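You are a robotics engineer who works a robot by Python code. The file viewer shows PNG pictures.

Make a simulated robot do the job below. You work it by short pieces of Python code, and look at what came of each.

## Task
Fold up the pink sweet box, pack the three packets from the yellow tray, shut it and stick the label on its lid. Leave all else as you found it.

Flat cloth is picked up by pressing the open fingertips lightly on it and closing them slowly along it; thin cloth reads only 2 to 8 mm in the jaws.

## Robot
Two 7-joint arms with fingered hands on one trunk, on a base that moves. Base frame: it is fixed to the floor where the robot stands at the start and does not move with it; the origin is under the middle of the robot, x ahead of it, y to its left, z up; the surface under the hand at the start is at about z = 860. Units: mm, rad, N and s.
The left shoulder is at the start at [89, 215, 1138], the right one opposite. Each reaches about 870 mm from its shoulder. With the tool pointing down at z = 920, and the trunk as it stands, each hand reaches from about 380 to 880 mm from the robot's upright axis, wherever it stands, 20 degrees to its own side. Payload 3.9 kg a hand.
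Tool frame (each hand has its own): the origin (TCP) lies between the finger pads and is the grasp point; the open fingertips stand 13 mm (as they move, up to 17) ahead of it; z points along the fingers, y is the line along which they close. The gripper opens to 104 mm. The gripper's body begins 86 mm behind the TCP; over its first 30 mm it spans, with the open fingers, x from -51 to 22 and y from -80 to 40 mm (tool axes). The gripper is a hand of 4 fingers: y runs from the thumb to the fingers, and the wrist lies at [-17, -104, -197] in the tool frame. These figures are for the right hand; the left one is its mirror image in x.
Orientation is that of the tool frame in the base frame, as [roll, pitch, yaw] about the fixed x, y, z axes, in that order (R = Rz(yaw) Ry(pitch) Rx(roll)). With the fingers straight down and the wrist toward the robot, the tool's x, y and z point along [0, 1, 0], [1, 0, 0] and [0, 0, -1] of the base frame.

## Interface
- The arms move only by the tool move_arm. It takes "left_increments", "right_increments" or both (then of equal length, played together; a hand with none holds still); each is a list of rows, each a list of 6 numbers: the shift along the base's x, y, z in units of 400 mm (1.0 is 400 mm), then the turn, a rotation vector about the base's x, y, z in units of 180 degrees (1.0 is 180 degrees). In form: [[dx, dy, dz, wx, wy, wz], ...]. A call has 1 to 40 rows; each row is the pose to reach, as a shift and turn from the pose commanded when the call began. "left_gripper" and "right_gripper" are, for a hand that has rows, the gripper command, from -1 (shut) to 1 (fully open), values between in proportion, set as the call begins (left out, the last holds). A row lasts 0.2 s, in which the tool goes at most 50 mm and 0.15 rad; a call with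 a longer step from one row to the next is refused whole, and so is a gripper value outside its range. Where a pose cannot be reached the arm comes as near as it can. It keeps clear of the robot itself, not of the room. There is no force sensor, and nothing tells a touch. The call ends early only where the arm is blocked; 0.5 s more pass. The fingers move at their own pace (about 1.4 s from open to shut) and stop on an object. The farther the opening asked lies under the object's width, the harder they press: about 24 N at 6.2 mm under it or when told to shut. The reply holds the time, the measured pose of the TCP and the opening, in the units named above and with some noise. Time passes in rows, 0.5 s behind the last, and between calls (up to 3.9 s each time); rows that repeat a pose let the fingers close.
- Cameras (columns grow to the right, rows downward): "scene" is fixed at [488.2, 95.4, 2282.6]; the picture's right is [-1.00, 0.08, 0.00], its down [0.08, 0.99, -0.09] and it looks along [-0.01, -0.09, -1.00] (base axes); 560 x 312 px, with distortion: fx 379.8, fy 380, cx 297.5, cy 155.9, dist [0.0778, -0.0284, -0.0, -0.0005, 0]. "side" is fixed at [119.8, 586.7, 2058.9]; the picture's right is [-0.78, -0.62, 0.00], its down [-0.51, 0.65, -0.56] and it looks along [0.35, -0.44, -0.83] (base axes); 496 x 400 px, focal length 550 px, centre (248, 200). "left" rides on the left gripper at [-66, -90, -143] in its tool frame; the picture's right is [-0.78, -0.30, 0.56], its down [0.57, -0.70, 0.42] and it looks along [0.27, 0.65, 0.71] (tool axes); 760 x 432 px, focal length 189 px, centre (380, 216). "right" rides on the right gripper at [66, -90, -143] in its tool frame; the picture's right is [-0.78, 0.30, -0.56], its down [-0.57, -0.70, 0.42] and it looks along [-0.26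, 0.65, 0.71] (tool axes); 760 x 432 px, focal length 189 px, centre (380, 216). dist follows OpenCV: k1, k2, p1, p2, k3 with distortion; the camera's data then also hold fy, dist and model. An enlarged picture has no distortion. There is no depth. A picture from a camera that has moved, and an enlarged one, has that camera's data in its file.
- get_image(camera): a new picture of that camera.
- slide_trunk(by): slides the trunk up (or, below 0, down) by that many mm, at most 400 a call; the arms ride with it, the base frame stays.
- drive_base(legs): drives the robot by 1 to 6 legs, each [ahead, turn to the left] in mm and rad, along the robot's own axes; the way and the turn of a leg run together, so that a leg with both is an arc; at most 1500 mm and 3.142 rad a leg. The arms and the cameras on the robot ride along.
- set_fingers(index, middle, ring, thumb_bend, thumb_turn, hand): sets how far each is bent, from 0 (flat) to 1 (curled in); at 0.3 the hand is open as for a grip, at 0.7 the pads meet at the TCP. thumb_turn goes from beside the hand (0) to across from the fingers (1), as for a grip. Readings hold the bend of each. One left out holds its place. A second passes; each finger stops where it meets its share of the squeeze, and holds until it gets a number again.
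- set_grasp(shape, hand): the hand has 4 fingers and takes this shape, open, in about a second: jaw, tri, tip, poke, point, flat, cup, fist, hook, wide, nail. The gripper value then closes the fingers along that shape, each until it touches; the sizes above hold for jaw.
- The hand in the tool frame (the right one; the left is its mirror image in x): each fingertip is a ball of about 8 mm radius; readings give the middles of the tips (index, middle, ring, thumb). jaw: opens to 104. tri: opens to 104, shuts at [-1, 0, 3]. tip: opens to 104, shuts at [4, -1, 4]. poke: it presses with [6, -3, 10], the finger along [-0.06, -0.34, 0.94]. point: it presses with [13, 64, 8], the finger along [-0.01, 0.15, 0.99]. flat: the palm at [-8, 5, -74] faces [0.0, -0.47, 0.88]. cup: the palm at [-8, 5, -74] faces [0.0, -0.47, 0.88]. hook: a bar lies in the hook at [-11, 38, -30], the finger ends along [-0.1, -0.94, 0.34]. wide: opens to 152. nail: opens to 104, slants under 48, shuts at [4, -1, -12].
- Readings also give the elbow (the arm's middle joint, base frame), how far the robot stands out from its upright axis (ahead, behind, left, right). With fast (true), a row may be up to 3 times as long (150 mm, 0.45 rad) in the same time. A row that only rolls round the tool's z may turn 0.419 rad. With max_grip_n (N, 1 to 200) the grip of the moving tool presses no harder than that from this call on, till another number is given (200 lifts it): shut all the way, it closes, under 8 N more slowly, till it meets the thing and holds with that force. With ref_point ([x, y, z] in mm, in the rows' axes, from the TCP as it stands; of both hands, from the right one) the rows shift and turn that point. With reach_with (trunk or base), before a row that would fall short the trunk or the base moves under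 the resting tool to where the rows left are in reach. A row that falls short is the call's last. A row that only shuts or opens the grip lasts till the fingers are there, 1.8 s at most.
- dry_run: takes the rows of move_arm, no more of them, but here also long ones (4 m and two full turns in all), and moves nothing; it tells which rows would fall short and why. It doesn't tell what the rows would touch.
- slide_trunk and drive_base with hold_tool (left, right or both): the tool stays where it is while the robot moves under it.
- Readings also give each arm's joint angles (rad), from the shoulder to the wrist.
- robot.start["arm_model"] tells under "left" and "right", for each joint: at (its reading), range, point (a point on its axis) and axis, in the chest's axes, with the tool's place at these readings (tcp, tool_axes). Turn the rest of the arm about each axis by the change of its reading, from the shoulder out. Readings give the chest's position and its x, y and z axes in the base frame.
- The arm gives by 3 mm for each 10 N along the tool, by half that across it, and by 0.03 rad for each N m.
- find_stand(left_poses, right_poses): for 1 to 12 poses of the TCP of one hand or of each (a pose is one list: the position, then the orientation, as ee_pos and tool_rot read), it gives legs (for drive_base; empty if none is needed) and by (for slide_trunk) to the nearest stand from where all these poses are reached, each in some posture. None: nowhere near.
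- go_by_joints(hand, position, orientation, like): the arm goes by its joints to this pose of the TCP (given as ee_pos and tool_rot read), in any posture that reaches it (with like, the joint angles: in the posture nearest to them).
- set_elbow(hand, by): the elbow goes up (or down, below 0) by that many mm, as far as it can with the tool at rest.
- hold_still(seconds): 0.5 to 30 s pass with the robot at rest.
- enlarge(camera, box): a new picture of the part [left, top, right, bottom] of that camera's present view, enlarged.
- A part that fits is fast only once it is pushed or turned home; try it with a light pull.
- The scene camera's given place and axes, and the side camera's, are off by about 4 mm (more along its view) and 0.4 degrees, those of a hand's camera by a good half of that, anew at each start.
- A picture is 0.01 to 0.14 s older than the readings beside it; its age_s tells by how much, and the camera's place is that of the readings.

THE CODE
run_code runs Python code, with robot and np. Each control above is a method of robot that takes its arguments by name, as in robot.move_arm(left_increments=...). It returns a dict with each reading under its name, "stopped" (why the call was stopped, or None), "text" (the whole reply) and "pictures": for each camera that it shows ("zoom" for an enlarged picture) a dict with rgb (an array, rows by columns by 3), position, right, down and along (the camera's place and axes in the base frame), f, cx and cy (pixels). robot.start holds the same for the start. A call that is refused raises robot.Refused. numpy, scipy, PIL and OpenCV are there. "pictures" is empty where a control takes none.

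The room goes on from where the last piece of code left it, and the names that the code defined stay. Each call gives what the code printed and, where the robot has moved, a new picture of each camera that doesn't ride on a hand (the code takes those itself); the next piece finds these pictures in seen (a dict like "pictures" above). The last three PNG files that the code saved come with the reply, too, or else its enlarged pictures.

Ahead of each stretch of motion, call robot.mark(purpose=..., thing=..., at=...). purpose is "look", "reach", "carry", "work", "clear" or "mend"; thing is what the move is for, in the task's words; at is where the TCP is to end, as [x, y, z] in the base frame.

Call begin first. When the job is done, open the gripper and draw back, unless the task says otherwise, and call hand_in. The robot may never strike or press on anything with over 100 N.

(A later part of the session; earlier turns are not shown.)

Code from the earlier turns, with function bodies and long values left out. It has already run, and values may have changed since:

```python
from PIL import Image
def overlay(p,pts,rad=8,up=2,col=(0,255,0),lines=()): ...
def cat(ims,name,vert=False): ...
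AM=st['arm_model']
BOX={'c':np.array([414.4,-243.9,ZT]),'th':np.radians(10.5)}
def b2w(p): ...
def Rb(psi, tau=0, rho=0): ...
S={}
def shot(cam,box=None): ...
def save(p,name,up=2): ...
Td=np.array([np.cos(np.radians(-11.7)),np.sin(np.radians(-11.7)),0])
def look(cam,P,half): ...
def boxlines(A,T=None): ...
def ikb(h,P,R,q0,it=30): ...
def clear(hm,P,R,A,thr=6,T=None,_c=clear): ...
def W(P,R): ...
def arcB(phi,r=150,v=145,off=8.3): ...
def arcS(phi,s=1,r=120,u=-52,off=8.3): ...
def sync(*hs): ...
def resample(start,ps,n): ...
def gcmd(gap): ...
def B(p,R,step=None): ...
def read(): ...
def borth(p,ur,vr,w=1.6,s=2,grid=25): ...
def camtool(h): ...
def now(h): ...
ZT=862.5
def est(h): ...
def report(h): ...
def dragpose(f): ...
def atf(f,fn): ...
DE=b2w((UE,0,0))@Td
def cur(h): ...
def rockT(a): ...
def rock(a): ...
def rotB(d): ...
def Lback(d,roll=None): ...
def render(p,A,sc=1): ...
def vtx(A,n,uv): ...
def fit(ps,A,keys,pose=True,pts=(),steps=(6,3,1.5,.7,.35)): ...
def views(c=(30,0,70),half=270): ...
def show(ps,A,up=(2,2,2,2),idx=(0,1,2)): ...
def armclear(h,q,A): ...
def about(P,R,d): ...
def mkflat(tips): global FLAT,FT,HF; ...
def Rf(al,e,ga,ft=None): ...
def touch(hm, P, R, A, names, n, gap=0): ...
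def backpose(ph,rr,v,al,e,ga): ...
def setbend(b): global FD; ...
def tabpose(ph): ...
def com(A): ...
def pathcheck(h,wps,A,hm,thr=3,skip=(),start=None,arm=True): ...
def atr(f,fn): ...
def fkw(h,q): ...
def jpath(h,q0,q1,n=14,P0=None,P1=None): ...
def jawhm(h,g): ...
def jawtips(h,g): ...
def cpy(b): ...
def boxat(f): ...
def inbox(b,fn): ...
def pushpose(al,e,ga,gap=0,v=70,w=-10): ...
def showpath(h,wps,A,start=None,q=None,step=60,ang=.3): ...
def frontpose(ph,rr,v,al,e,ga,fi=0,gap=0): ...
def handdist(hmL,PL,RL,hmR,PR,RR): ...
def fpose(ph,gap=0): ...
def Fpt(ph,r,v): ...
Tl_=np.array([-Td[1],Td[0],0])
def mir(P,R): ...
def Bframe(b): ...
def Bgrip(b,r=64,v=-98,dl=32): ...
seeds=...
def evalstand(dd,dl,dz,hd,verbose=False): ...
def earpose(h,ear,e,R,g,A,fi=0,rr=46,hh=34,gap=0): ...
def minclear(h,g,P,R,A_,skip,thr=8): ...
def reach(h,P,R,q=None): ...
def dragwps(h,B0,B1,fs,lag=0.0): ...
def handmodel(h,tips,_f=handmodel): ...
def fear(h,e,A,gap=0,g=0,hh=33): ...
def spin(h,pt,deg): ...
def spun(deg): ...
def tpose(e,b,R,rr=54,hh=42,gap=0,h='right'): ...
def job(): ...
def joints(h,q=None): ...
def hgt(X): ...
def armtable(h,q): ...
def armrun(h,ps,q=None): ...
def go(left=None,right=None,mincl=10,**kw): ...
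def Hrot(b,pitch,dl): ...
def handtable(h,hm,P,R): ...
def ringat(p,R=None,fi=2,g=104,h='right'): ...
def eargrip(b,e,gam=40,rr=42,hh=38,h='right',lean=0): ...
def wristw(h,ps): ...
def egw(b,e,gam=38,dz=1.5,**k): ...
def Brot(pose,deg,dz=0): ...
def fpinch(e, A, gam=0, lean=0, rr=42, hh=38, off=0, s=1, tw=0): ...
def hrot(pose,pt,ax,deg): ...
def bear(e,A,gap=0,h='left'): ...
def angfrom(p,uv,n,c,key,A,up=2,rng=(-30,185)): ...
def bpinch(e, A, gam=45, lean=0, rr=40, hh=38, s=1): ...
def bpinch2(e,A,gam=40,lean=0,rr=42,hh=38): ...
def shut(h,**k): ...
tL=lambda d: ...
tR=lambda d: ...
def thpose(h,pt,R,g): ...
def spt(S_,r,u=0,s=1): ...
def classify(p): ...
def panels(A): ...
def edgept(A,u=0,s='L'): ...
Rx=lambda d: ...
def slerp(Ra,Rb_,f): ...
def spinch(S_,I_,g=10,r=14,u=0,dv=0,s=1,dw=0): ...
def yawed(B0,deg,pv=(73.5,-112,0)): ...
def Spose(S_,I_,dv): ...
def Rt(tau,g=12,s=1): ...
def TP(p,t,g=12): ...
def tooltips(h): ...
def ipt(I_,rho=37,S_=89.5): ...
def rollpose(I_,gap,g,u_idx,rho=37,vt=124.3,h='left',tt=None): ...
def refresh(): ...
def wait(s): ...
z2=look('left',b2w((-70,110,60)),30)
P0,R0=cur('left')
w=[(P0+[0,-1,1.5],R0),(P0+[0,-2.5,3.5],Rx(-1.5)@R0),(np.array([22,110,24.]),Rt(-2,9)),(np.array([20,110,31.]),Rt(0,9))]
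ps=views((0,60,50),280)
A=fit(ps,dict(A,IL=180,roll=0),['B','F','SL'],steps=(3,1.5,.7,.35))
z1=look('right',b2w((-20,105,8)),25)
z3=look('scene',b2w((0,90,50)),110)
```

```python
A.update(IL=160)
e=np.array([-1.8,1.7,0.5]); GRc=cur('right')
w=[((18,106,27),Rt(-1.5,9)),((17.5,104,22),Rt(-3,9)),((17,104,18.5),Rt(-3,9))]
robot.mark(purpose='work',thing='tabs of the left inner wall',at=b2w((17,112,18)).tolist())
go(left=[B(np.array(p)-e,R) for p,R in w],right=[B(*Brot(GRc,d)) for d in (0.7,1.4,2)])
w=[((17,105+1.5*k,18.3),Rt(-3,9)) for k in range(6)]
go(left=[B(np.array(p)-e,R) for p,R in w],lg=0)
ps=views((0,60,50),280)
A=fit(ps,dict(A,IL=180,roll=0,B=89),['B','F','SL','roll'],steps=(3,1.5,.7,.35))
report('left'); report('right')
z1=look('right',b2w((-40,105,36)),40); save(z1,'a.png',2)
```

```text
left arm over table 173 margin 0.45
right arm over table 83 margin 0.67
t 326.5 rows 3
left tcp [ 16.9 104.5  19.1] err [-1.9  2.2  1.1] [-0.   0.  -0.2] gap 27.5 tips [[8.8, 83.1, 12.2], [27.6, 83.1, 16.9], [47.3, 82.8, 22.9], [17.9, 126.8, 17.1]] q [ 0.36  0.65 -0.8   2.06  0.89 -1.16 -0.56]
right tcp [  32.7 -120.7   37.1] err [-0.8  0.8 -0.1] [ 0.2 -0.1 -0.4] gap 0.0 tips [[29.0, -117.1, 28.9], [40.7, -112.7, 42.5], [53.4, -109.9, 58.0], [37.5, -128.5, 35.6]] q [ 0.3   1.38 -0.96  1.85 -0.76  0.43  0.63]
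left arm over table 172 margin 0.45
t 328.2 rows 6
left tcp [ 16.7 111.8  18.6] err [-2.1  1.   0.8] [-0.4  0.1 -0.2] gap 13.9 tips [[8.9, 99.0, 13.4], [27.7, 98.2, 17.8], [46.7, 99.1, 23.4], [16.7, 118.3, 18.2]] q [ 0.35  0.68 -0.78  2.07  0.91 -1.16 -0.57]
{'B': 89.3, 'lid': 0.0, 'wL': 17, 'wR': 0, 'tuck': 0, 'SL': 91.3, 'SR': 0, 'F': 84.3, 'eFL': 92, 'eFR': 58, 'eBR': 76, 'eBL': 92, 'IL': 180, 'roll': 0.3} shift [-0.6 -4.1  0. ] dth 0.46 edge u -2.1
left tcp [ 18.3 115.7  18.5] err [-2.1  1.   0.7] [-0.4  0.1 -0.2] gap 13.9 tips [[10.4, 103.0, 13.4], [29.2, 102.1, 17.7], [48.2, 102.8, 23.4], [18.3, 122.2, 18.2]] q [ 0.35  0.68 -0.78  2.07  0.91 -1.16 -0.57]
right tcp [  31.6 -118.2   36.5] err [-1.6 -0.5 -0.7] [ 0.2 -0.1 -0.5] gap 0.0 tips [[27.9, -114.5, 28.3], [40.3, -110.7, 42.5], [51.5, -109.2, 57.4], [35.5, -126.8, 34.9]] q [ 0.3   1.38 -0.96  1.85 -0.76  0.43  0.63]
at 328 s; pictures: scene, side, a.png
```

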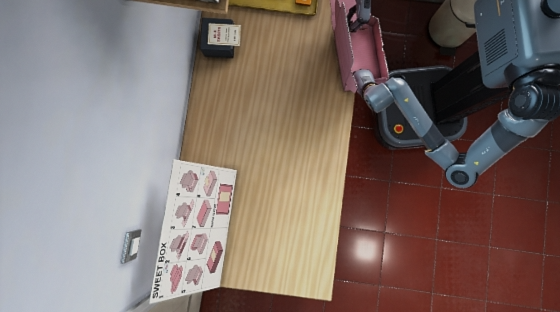

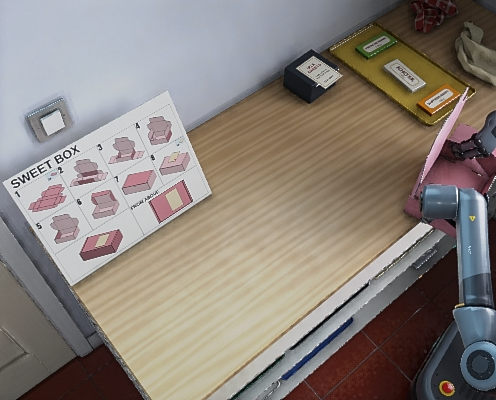

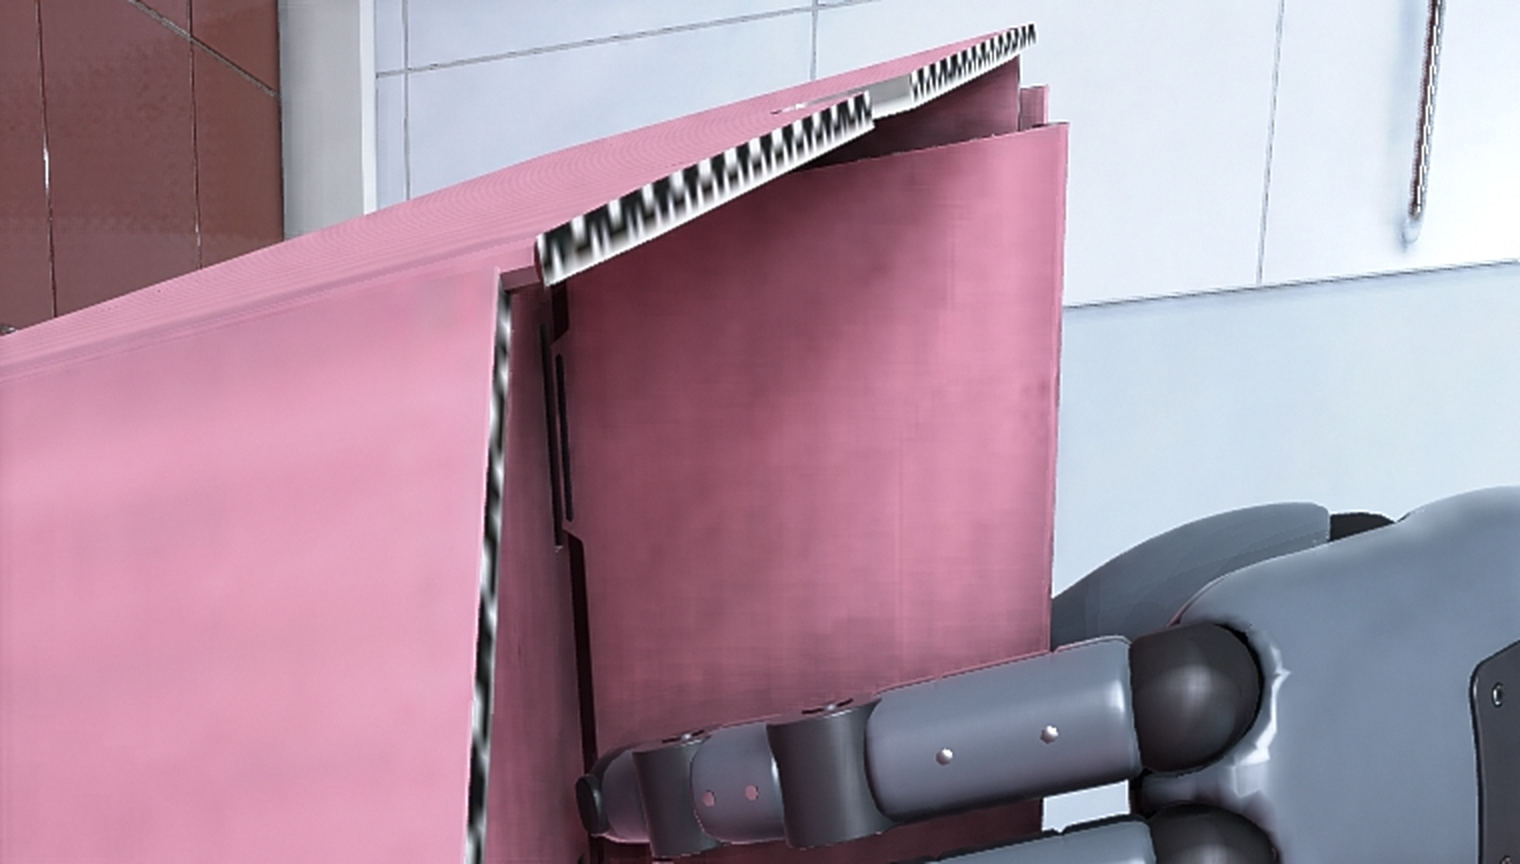

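```python
import inspect
ps=views((20,0,50),230)
for i,p in enumerate(ps): print(p['rgb'].shape)
cat([Image.fromarray(ps[0]['rgb']).resize((800,int(800*ps[0]['rgb'].shape[0]/ps[0]['rgb'].shape[1]))),Image.fromarray(ps[1]['rgb']).resize((800,int(800*ps[1]['rgb'].shape[0]/ps[1]['rgb'].shape[1])))],'a.png')
save(ps[2],'l.png'); save(ps[3],'r.png')
```

```text
(400, 496, 3)
(312, 560, 3)
(432, 760, 3)
(432, 760, 3)
at 328 s; pictures: a.png, l.png, r.png
```

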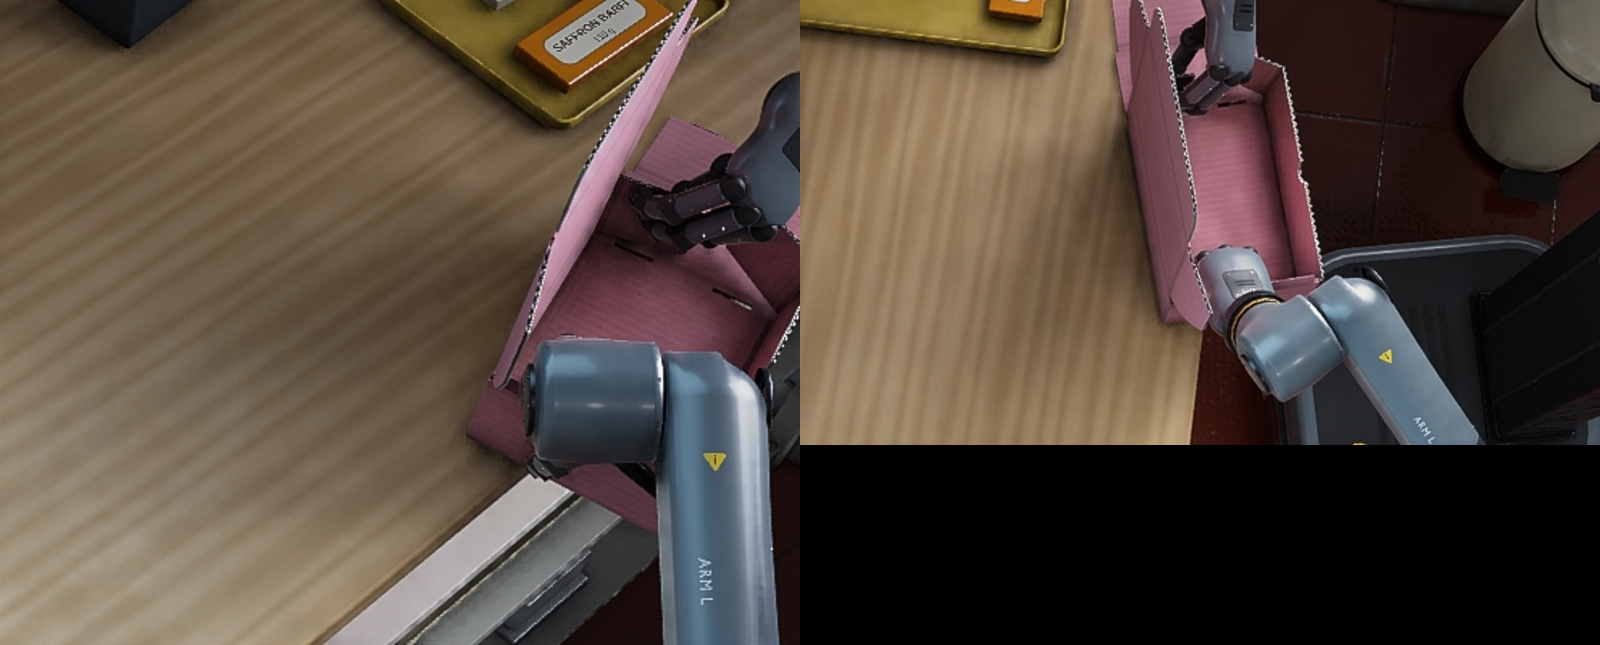

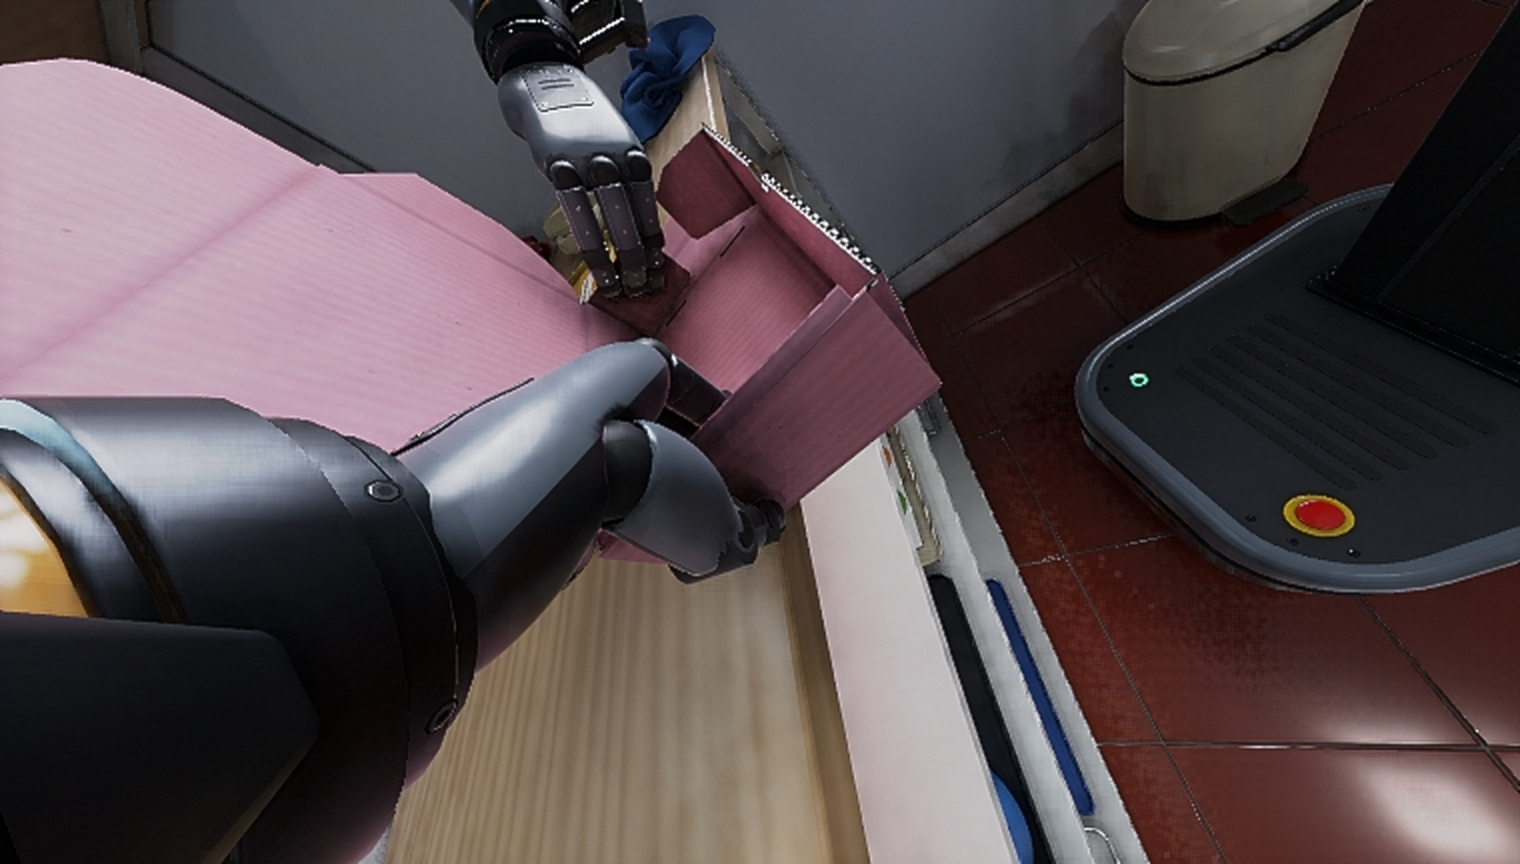

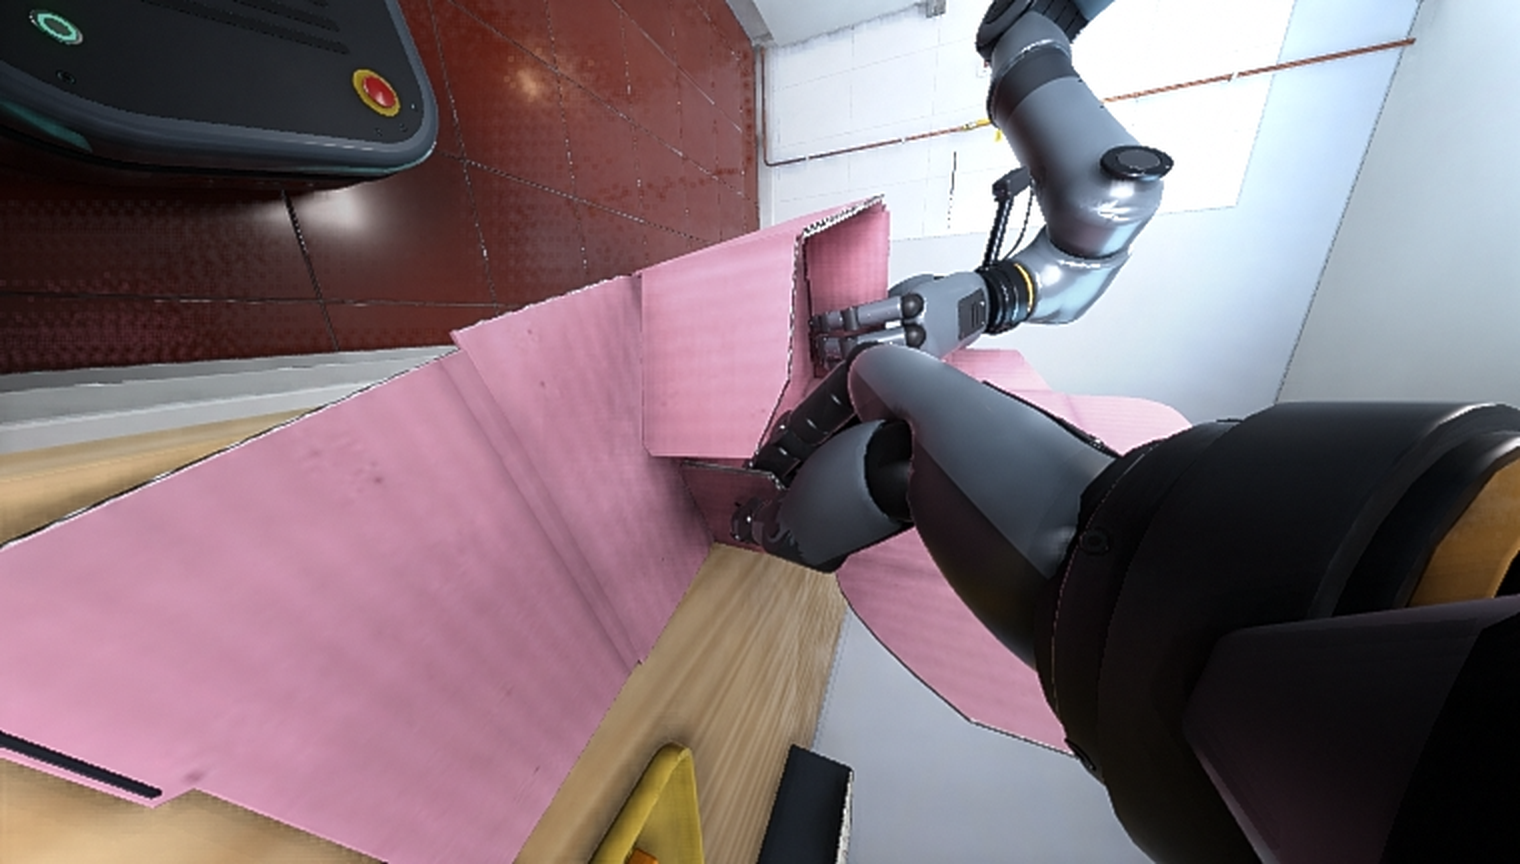

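```python
p1=shot('right',[0,330,150,415]); save(p1,'a.png',2)
p2=look('side',b2w((0,-109,0)),60); save(p2,'b.png',2)
p3_=look('left',b2w((-30,-109,0)),60); save(p3_,'c.png',2)
```

```text
at 328 s; pictures: a.png, b.png, c.png
```

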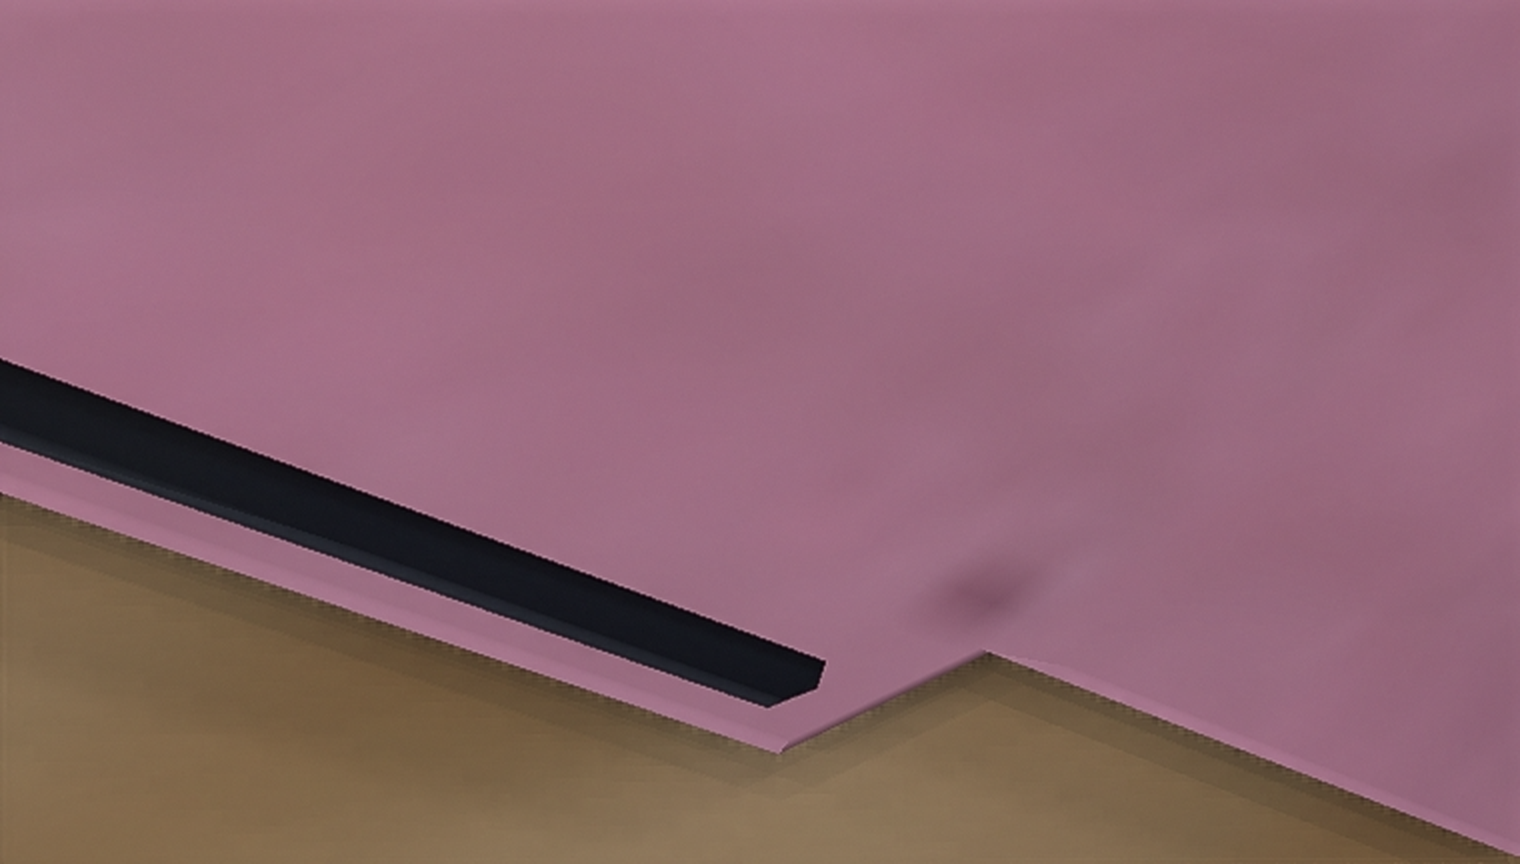

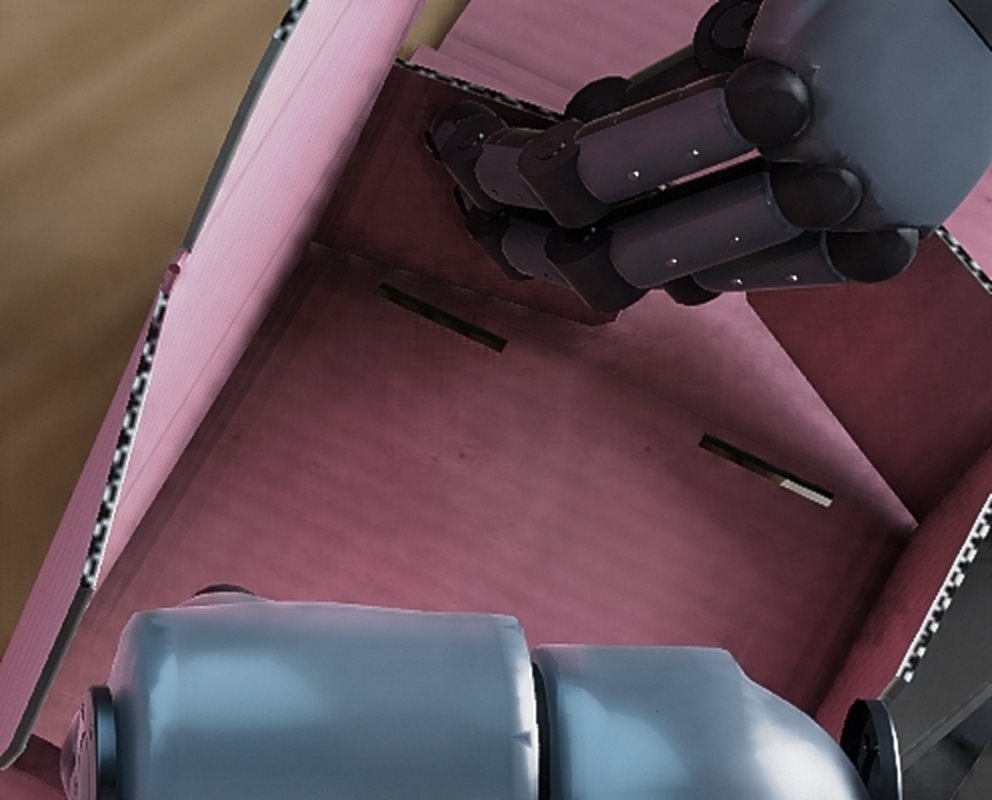

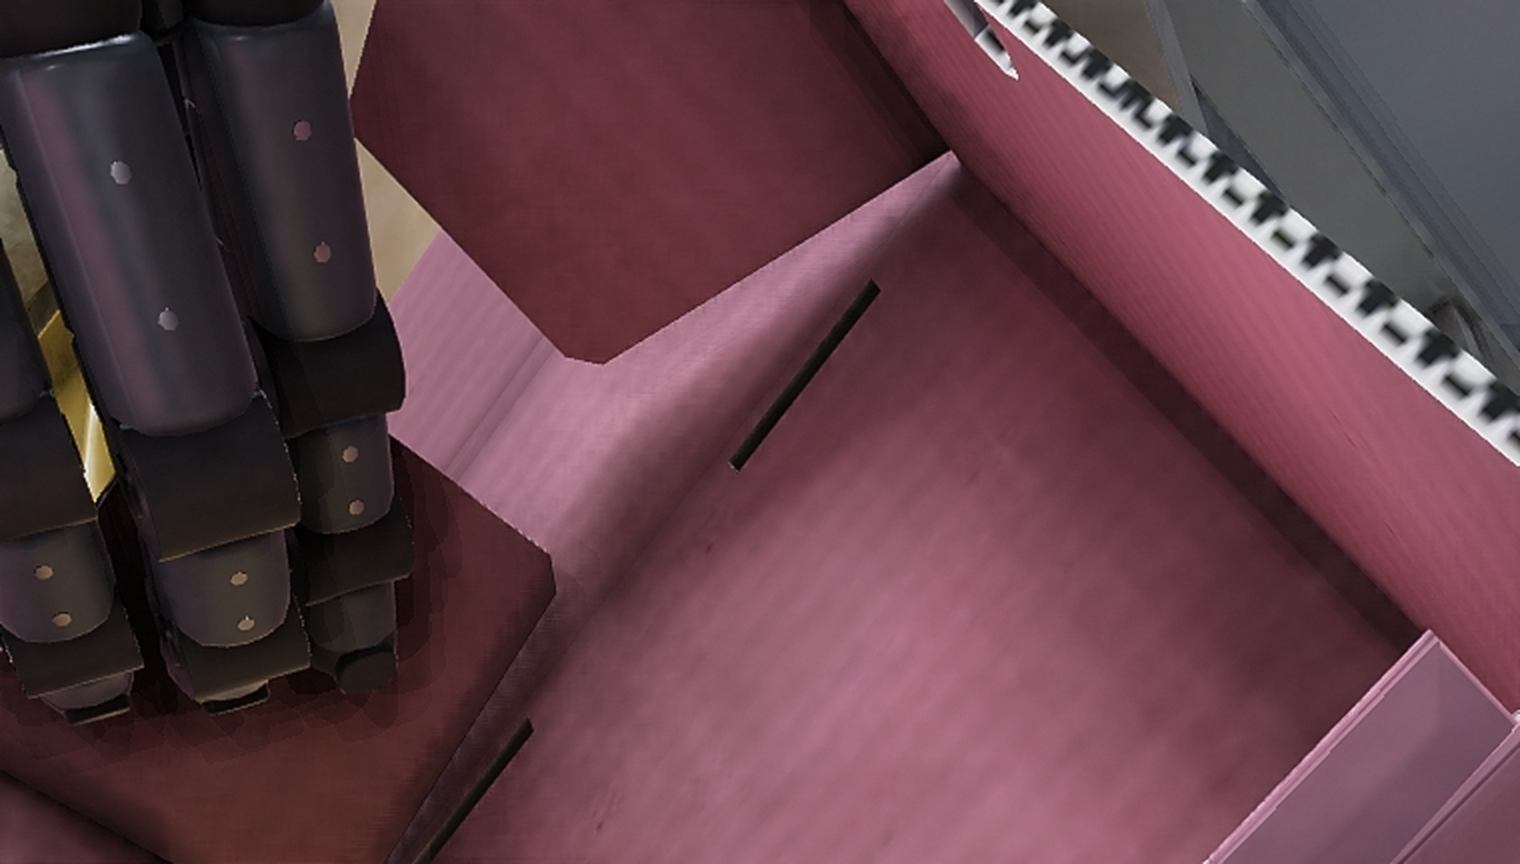

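```python
def boxdl(d,l,yaw): 
    c=Td*d+Tl_*l; c=np.array([c[0],c[1],ZT]); return {'c':c,'th':np.radians(yaw)}
print(Td,Tl_,BOX['c']@Td,BOX['c']@Tl_, S['chest position'],S['robot x, y, heading'])
PL,RL=cur('left'); print(PL,RL.round(2)); print(cur('right'))
print(np.round(S['left_joint angles'],2),np.round(S['right_joint angles'],2))
def evalbox(b):
    def f():
        o={}
        o['Lhold']=reach('left',*W(PL,RL))[0]
        o['Lears']=[reach('left',*W(np.array([10,v,45.]),Rt(t,0)))[0] for v,t in((-120,10),(-85,25))]
        r=[]
        for S_ in(0,45,90):
            P,R=spinch(S_,0,g=12,r=18,u=0,s=-1); sc,q=reach('right',*W(P,R)); r.append((sc,armtable('right',q)))
        o['Rsw']=r
        P,R=thpose('right',(0,-125,45),Rt(92,12,-1),56); sc,q=reach('right',*W(P,R)); o['Rlow']=(sc,armtable('right',q))
        o['Rsq']=reach('right',*W(np.array([15,-115,18.]),Rt(-3,9,-1)))[0]
        o['RF']=reach('right',*W(np.array([-85,70,55.]),Rb(20,50)))[0]
        o['Rstrip']=reach('right',*W(np.array([-45,110,80.]),Rb(70,30)))[0]
        return o
    return inbox(b,f)
for l in(-330,-260,-200):
  for yaw in(-23,-30):
    b=boxdl(DE+20,l,yaw); print(l,yaw,b['c'].round(),evalbox(b))
```

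```text
[ 0.98 -0.2   0.  ] [0.2  0.98 0.  ] 284.0874186510578 -335.7249341258376 [-235.4, -309.9, 1271.0] [-236.2, -309.4, 0.01]
[ 20.34 114.72  17.8 ] [[ 0.99 -0.01  0.16]
 [-0.02 -1.    0.05]
 [ 0.16 -0.05 -0.99]]
(array([  33.21, -117.71,   37.29]), array([[-0.73, -0.23,  0.65],
       [-0.19,  0.97,  0.13],
       [-0.66, -0.03, -0.75]]))
[ 0.35  0.68 -0.78  2.07  0.91 -1.16 -0.57] [ 0.3   1.38 -0.96  1.85 -0.76  0.43  0.63]
-330 -23 [ 229. -384.  862.] {'Lhold': -23.49, 'Lears': [-24.28, -22.0], 'Rsw': [(-6.62, 870), (-11.95, 871), (-16.05, 871)], 'Rlow': (-3.53, 693), 'Rsq': -13.33, 'RF': 0.58, 'Rstrip': -8.0}
-330 -30 [ 229. -384.  862.] {'Lhold': -24.41, 'Lears': [-23.74, -22.19], 'Rsw': [(0.7, 870), (-8.93, 870), (-13.92, 870)], 'Rlow': (0.59, 871), 'Rsq': -11.08, 'RF': 0.57, 'Rstrip': -5.49}
-260 -23 [ 243. -316.  862.] {'Lhold': -22.28, 'Lears': [-21.4, -19.47], 'Rsw': [(0.59, 875), (-10.2, 871), (-12.41, 908)], 'Rlow': (0.18, 732), 'Rsq': -9.61, 'RF': 0.6, 'Rstrip': -5.85}
-260 -30 [ 243. -316.  862.] {'Lhold': -23.3, 'Lears': [-20.65, -19.9], 'Rsw': [(0.5, 871), (-4.24, 871), (-12.83, 870)], 'Rlow': (0.35, 871), 'Rsq': -8.56, 'RF': 0.54, 'Rstrip': -4.49}
-200 -23 [ 255. -257.  862.] {'Lhold': -21.96, 'Lears': [-19.91, -18.04], 'Rsw': [(0.38, 663), (-9.69, 871), (-11.44, 907)], 'Rlow': (0.19, 779), 'Rsq': -9.14, 'RF': 0.52, 'Rstrip': -7.01}
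-200 -30 [ 255. -257.  862.] {'Lhold': -22.9, 'Lears': [-19.16, -18.37], 'Rsw': [(0.2, 872), (0.13, 908), (-8.37, 908)], 'Rlow': (0.09, 873), 'Rsq': -5.99, 'RF': -0.07, 'Rstrip': -5.43}
at 328 s; pictures: none, as the robot has not moved
```

```python
def evalbox(b):
    def f():
        o={}
        o['Lhold']=reach('left',PL,RL)[0]
        o['Lears']=[reach('left',np.array([10,v,45.]),Rt(t,0))[0] for v,t in((-120,10),(-85,25))]
        r=[]
        for S_ in(0,45,90):
            P,R=spinch(S_,0,g=12,r=18,u=0,s=-1); sc,q=reach('right',P,R); r.append((sc,armtable('right',q)))
        o['Rsw']=r
        P,R=thpose('right',(0,-125,45),Rt(92,12,-1),56); sc,q=reach('right',P,R); o['Rlow']=(sc,armtable('right',q))
        o['Rsq']=reach('right',np.array([15,-115,18.]),Rt(-3,9,-1))[0]
        o['RF']=reach('right',np.array([-85,70,55.]),Rb(20,50))[0]
        o['Rstrip']=reach('right',np.array([-45,110,80.]),Rb(70,30))[0]
        return o
    return inbox(b,f)
for l in(-330,-260,-200):
  for yaw in(-23,-30):
    b=boxdl(DE+20,l,yaw); print(l,yaw,b['c'].round(),evalbox(b))
```

```text
-330 -23 [ 229. -384.  862.] {'Lhold': 0.88, 'Lears': [0.68, 0.74], 'Rsw': [(0.11, 336), (0.41, 564), (0.05, 242)], 'Rlow': (0.37, 410), 'Rsq': 0.25, 'RF': 0.75, 'Rstrip': 0.4}
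-330 -30 [ 229. -384.  862.] {'Lhold': 0.84, 'Lears': [0.67, 0.71], 'Rsw': [(0.18, 336), (0.28, 564), (0.0, 636)], 'Rlow': (0.33, 410), 'Rsq': 0.2, 'RF': 0.63, 'Rstrip': 0.44}
-260 -23 [ 243. -316.  862.] {'Lhold': 0.86, 'Lears': [0.85, 0.86], 'Rsw': [(0.22, 337), (0.32, 564), (0.1, 244)], 'Rlow': (0.35, 410), 'Rsq': 0.31, 'RF': 0.55, 'Rstrip': 0.5}
-260 -30 [ 243. -316.  862.] {'Lhold': 0.78, 'Lears': [0.84, 0.75], 'Rsw': [(0.28, 337), (0.2, 564), (0.06, 630)], 'Rlow': (0.3, 411), 'Rsq': 0.26, 'RF': 0.43, 'Rstrip': 0.59}
-200 -23 [ 255. -257.  862.] {'Lhold': 0.79, 'Lears': [0.82, 0.77], 'Rsw': [(0.31, 337), (0.28, 565), (0.19, 245)], 'Rlow': (0.31, 411), 'Rsq': 0.39, 'RF': 0.38, 'Rstrip': 0.53}
-200 -30 [ 255. -257.  862.] {'Lhold': 0.72, 'Lears': [0.82, 0.67], 'Rsw': [(0.33, 338), (0.17, 565), (0.16, 614)], 'Rlow': (0.28, 412), 'Rsq': 0.35, 'RF': 0.26, 'Rstrip': 0.62}
at 328 s; pictures: none, as the robot has not moved
```

```python
print(AM['right']); print(seeds['right'])
b=boxdl(DE+20,-230,-24)
def f():
    for q0 in (np.array(S['right_joint angles']),seeds['right'][0]):
        q=q0
        print('seed',q0.round(2))
        L=[('F',np.array([-85,70,55.]),Rb(20,50)),('strip',np.array([-45,110,80.]),Rb(70,30)),('mid',np.array([-100,-150,120.]),Rb(70,50))]
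        for S_ in(0,20,45,70,90): L.append(('S%d'%S_,*spinch(S_,0,g=12,r=18,u=0,s=-1)))
        for t in(30,60,92): L.append(('t%d'%t,*thpose('right',(0,-125,85),Rt(t,12,-1),56)))
        L.append(('low',*thpose('right',(0,-125,45),Rt(92,12,-1),56)))
        for t in(60,30,0): L.append(('t%d'%t,*thpose('right',(0,-125,45),Rt(t,12,-1),56)))
        L.append(('sq',np.array([15,-115,18.]),Rt(-3,9,-1)))
        for n,P,R in L:
            q,e,m,el=ikb('right',P,R,q,30); print(n,round(e),round(m,2),q.round(2),armtable('right',q),el.round())
inbox(b,f)
```

```text
{'at': [-0.07487, 0.68993, 0.99641, 2.24362, -2.03889, 1.982, 3.00999], 'range': [[-1.15192, 2.96706], [-0.40143, 2.56563], [-2.56563, 2.56563], [0.03491, 2.51327], [-2.86234, 2.86234], [-2.00713, 2.00713], [-3.00197, 3.00197]], 'point': [[69.8, -153.4, 0.1], [68.3, -222.9, 0.2], [62.3, -278.0, -66.5], [65.2, -426.4, -207.4], [127.0, -466.5, -121.6], [245.9, -433.2, 83.9], [279.0, -433.2, 40.0]], 'axis': [[0.0, -0.9553, 0.2957], [-0.9972, 0.0221, 0.0714], [-0.0691, -0.6358, -0.7687], [-0.8218, -0.4006, 0.4052], [0.4854, -0.1197, 0.8661], [0.1045, 0.9914, 0.0785], [0.6017, -0.0002, -0.7988]], 'slides': [False, False, False, False, False, False, False], 'tcp': [350.3, -416.5, -112.7], 'tool_axes': [[-0.0003, 1.0, -0.0005], [1.0, 0.0003, -0.0002], [-0.0002, -0.0005, -1.0]]}
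[array([-0.3,  0.6, -0.3,  1.9,  1.5, -1. , -1. ]), array([ 0. ,  1.2, -0.8,  2.2,  0.2, -1. ,  1. ])]
seed [ 0.3   1.38 -0.96  1.85 -0.76  0.43  0.63]
F 0 0.34 [-0.13 -0.07 -1.05  1.42 -1.73 -1.11  1.72] 501 [-186. -487.  985.]
strip 0 0.64 [ 0.34  0.38 -1.06  1.87 -0.17 -0.64  0.71] 598 [ -46. -608. 1014.]
mid 0 0.2 [-0.78  0.69 -0.46  2.32 -0.67  0.33  0.82] 582 [-349. -689. 1103.]
S0 0 0.42 [-0.16  0.41 -0.49  1.07 -0.14  1.58  0.48] 335 [-186. -635. 1000.]
S20 0 0.8 [-0.36  0.63 -0.43  1.56 -0.27  1.1   0.55] 427 [-241. -690. 1039.]
S45 0 0.54 [-0.4   0.93 -0.44  1.97 -0.47  0.53  0.81] 540 [-238. -755. 1099.]
S70 0 0.29 [ 0.43  1.49 -1.19  2.23 -0.58 -0.04  1.37] 643 [ -88. -812. 1239.]
S90 0 0.13 [ 1.39  1.34 -1.97  2.39  0.38 -0.5   0.79] 702 [  24. -763. 1316.]
t30 0 0.36 [ 0.26  1.27 -0.98  2.16 -0.63 -0.01  1.34] 627 [ -93. -798. 1173.]
t60 0 0.59 [-0.32  0.61 -0.41  1.92 -0.61  0.63  0.9 ] 535 [-232. -687. 1034.]
t92 0 0.73 [-0.28  0.33 -0.4   1.57 -0.28  1.2   0.61] 444 [-224. -615.  998.]
low 0 0.72 [-0.23  0.34 -0.46  1.42 -0.22  1.29  0.53] 407 [-206. -617.  996.]
t60 0 0.69 [-0.3   0.62 -0.49  1.82 -0.48  0.66  0.73] 501 [-224. -688. 1033.]
t30 0 0.46 [ 0.16  1.15 -0.93  2.05 -0.68  0.04  1.27] 587 [-107. -784. 1137.]
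t0 0 0.27 [ 1.24  1.18 -1.89  2.24  0.29 -0.53  0.85] 658 [  51. -743. 1273.]
sq 0 0.32 [ 1.1   1.2  -1.77  2.19  0.49 -0.51  0.59] 174 [  34. -755. 1251.]
seed [-0.3  0.6 -0.3  1.9  1.5 -1.  -1. ]
F 0 0.24 [-0.36 -0.16 -1.01  1.8   1.39  0.89 -1.8 ] 536 [-245. -457. 1001.]
strip 238 0.0 [ 1.61  0.9  -1.88  2.05  2.86  0.78 -1.26] 174 [ 112. -657. 1334.]
mid 37 0.0 [ 1.39  1.13 -2.57  2.51  1.72  1.37 -0.84] 576 [  58. -736. 1288.]
S0 0 0.32 [ 0.26  0.84 -1.47  1.26  0.71  1.69 -0.02] 351 [ -87. -724. 1066.]
S20 0 0.75 [ 0.2   1.2  -1.36  1.77  0.7   1.18 -0.12] 455 [-112. -789. 1144.]
S45 0 0.27 [ 0.16  1.49 -1.14  2.24  0.93  0.53 -0.29] 567 [-125. -817. 1223.]
S70 0 0.08 [-0.14  1.11 -0.51  2.44  0.82 -0.54 -0.28] 655 [-169. -785. 1127.]
S90 0 0.12 [ 0.2   0.88 -0.68  2.4   0.66 -1.15 -0.1 ] 247 [ -85. -739. 1082.]
t30 0 0.13 [-0.08  0.96 -0.57  2.38  0.79 -0.45 -0.29] 649 [-158. -761. 1091.]
t60 0 0.31 [ 0.12  1.26 -1.03  2.2   0.87  0.58 -0.25] 576 [-121. -798. 1162.]
t92 0 0.73 [ 0.14  0.96 -1.15  1.77  0.64  1.28 -0.05] 464 [-113. -752. 1088.]
low 0 0.66 [ 0.12  0.85 -1.14  1.59  0.56  1.34  0.  ] 424 [-115. -729. 1063.]
t60 0 0.46 [ 0.05  1.12 -1.    2.05  0.66  0.6  -0.13] 536 [-133. -781. 1124.]
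t30 0 0.23 [-0.02  1.02 -0.74  2.28  0.66 -0.28 -0.18] 609 [-144. -769. 1103.]
t0 0 0.25 [ 0.27  0.84 -0.85  2.26  0.56 -1.04 -0.04] 203 [ -68. -727. 1076.]
sq 0 0.32 [ 0.26  0.88 -0.83  2.2   0.68 -1.01 -0.12] 174 [ -72. -737. 1085.]
at 328 s; pictures: none, as the robot has not moved
```

```python
print(S['trunk travel left (down, up)'])
P,R=cur('right')
hm=jawhm('right',30)
wR=[B(P-R[:,2]*20+[0,-3,3],R,12),B(P-R[:,2]*60+[0,-8,20],R,30)]
pathcheck('right',wR,dict(A,eBR=66),hm,thr=4)
print(clear(jawhm('right',2),P,R,A,6))
```

```text
[-723.0, 217.0]
right clear: {'th3-eBR': (2.7, 0.33)} | every row is in reach
{'index3-eBR': 4.9, 'middle3-eBR': 5.1, 'ring3-eBR': 5.5, 'th2-eBR': -1.1, 'th3-eBR': -3.5}
at 328 s; pictures: scene, side
```

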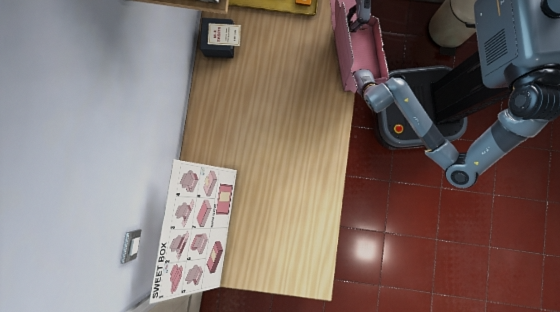

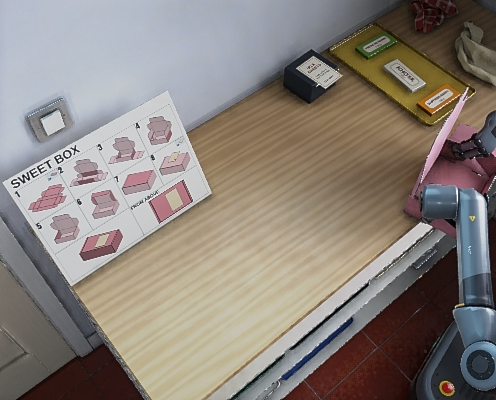

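```python
robot.mark(purpose='clear',thing='right back ear of the pink sweet box',at=list(wR[-1][0]))
go(right=[B(P+[0,-0.5,0],R,0.2)]+wR,rg=32)
ps=views((20,0,60),260)
A['eBR']=60
show(ps,A,idx=(0,1,2))
```

```text
right arm over table 83 margin 0.43
t 331.7 rows 7
right tcp [  -6.2 -132.4   99.9] err [-0.5  1.1 -2.4] [ 0.2 -0.1 -0.3] gap 32.2 tips [[-15.3, -110.5, 90.1], [-1.0, -106.3, 103.6], [12.4, -103.0, 120.4], [1.3, -156.8, 98.5]] q [ 0.1   1.64 -0.75  2.09 -0.59  0.42  0.56]
at 332 s; pictures: scene, side, a.png, b.png, c.png
```

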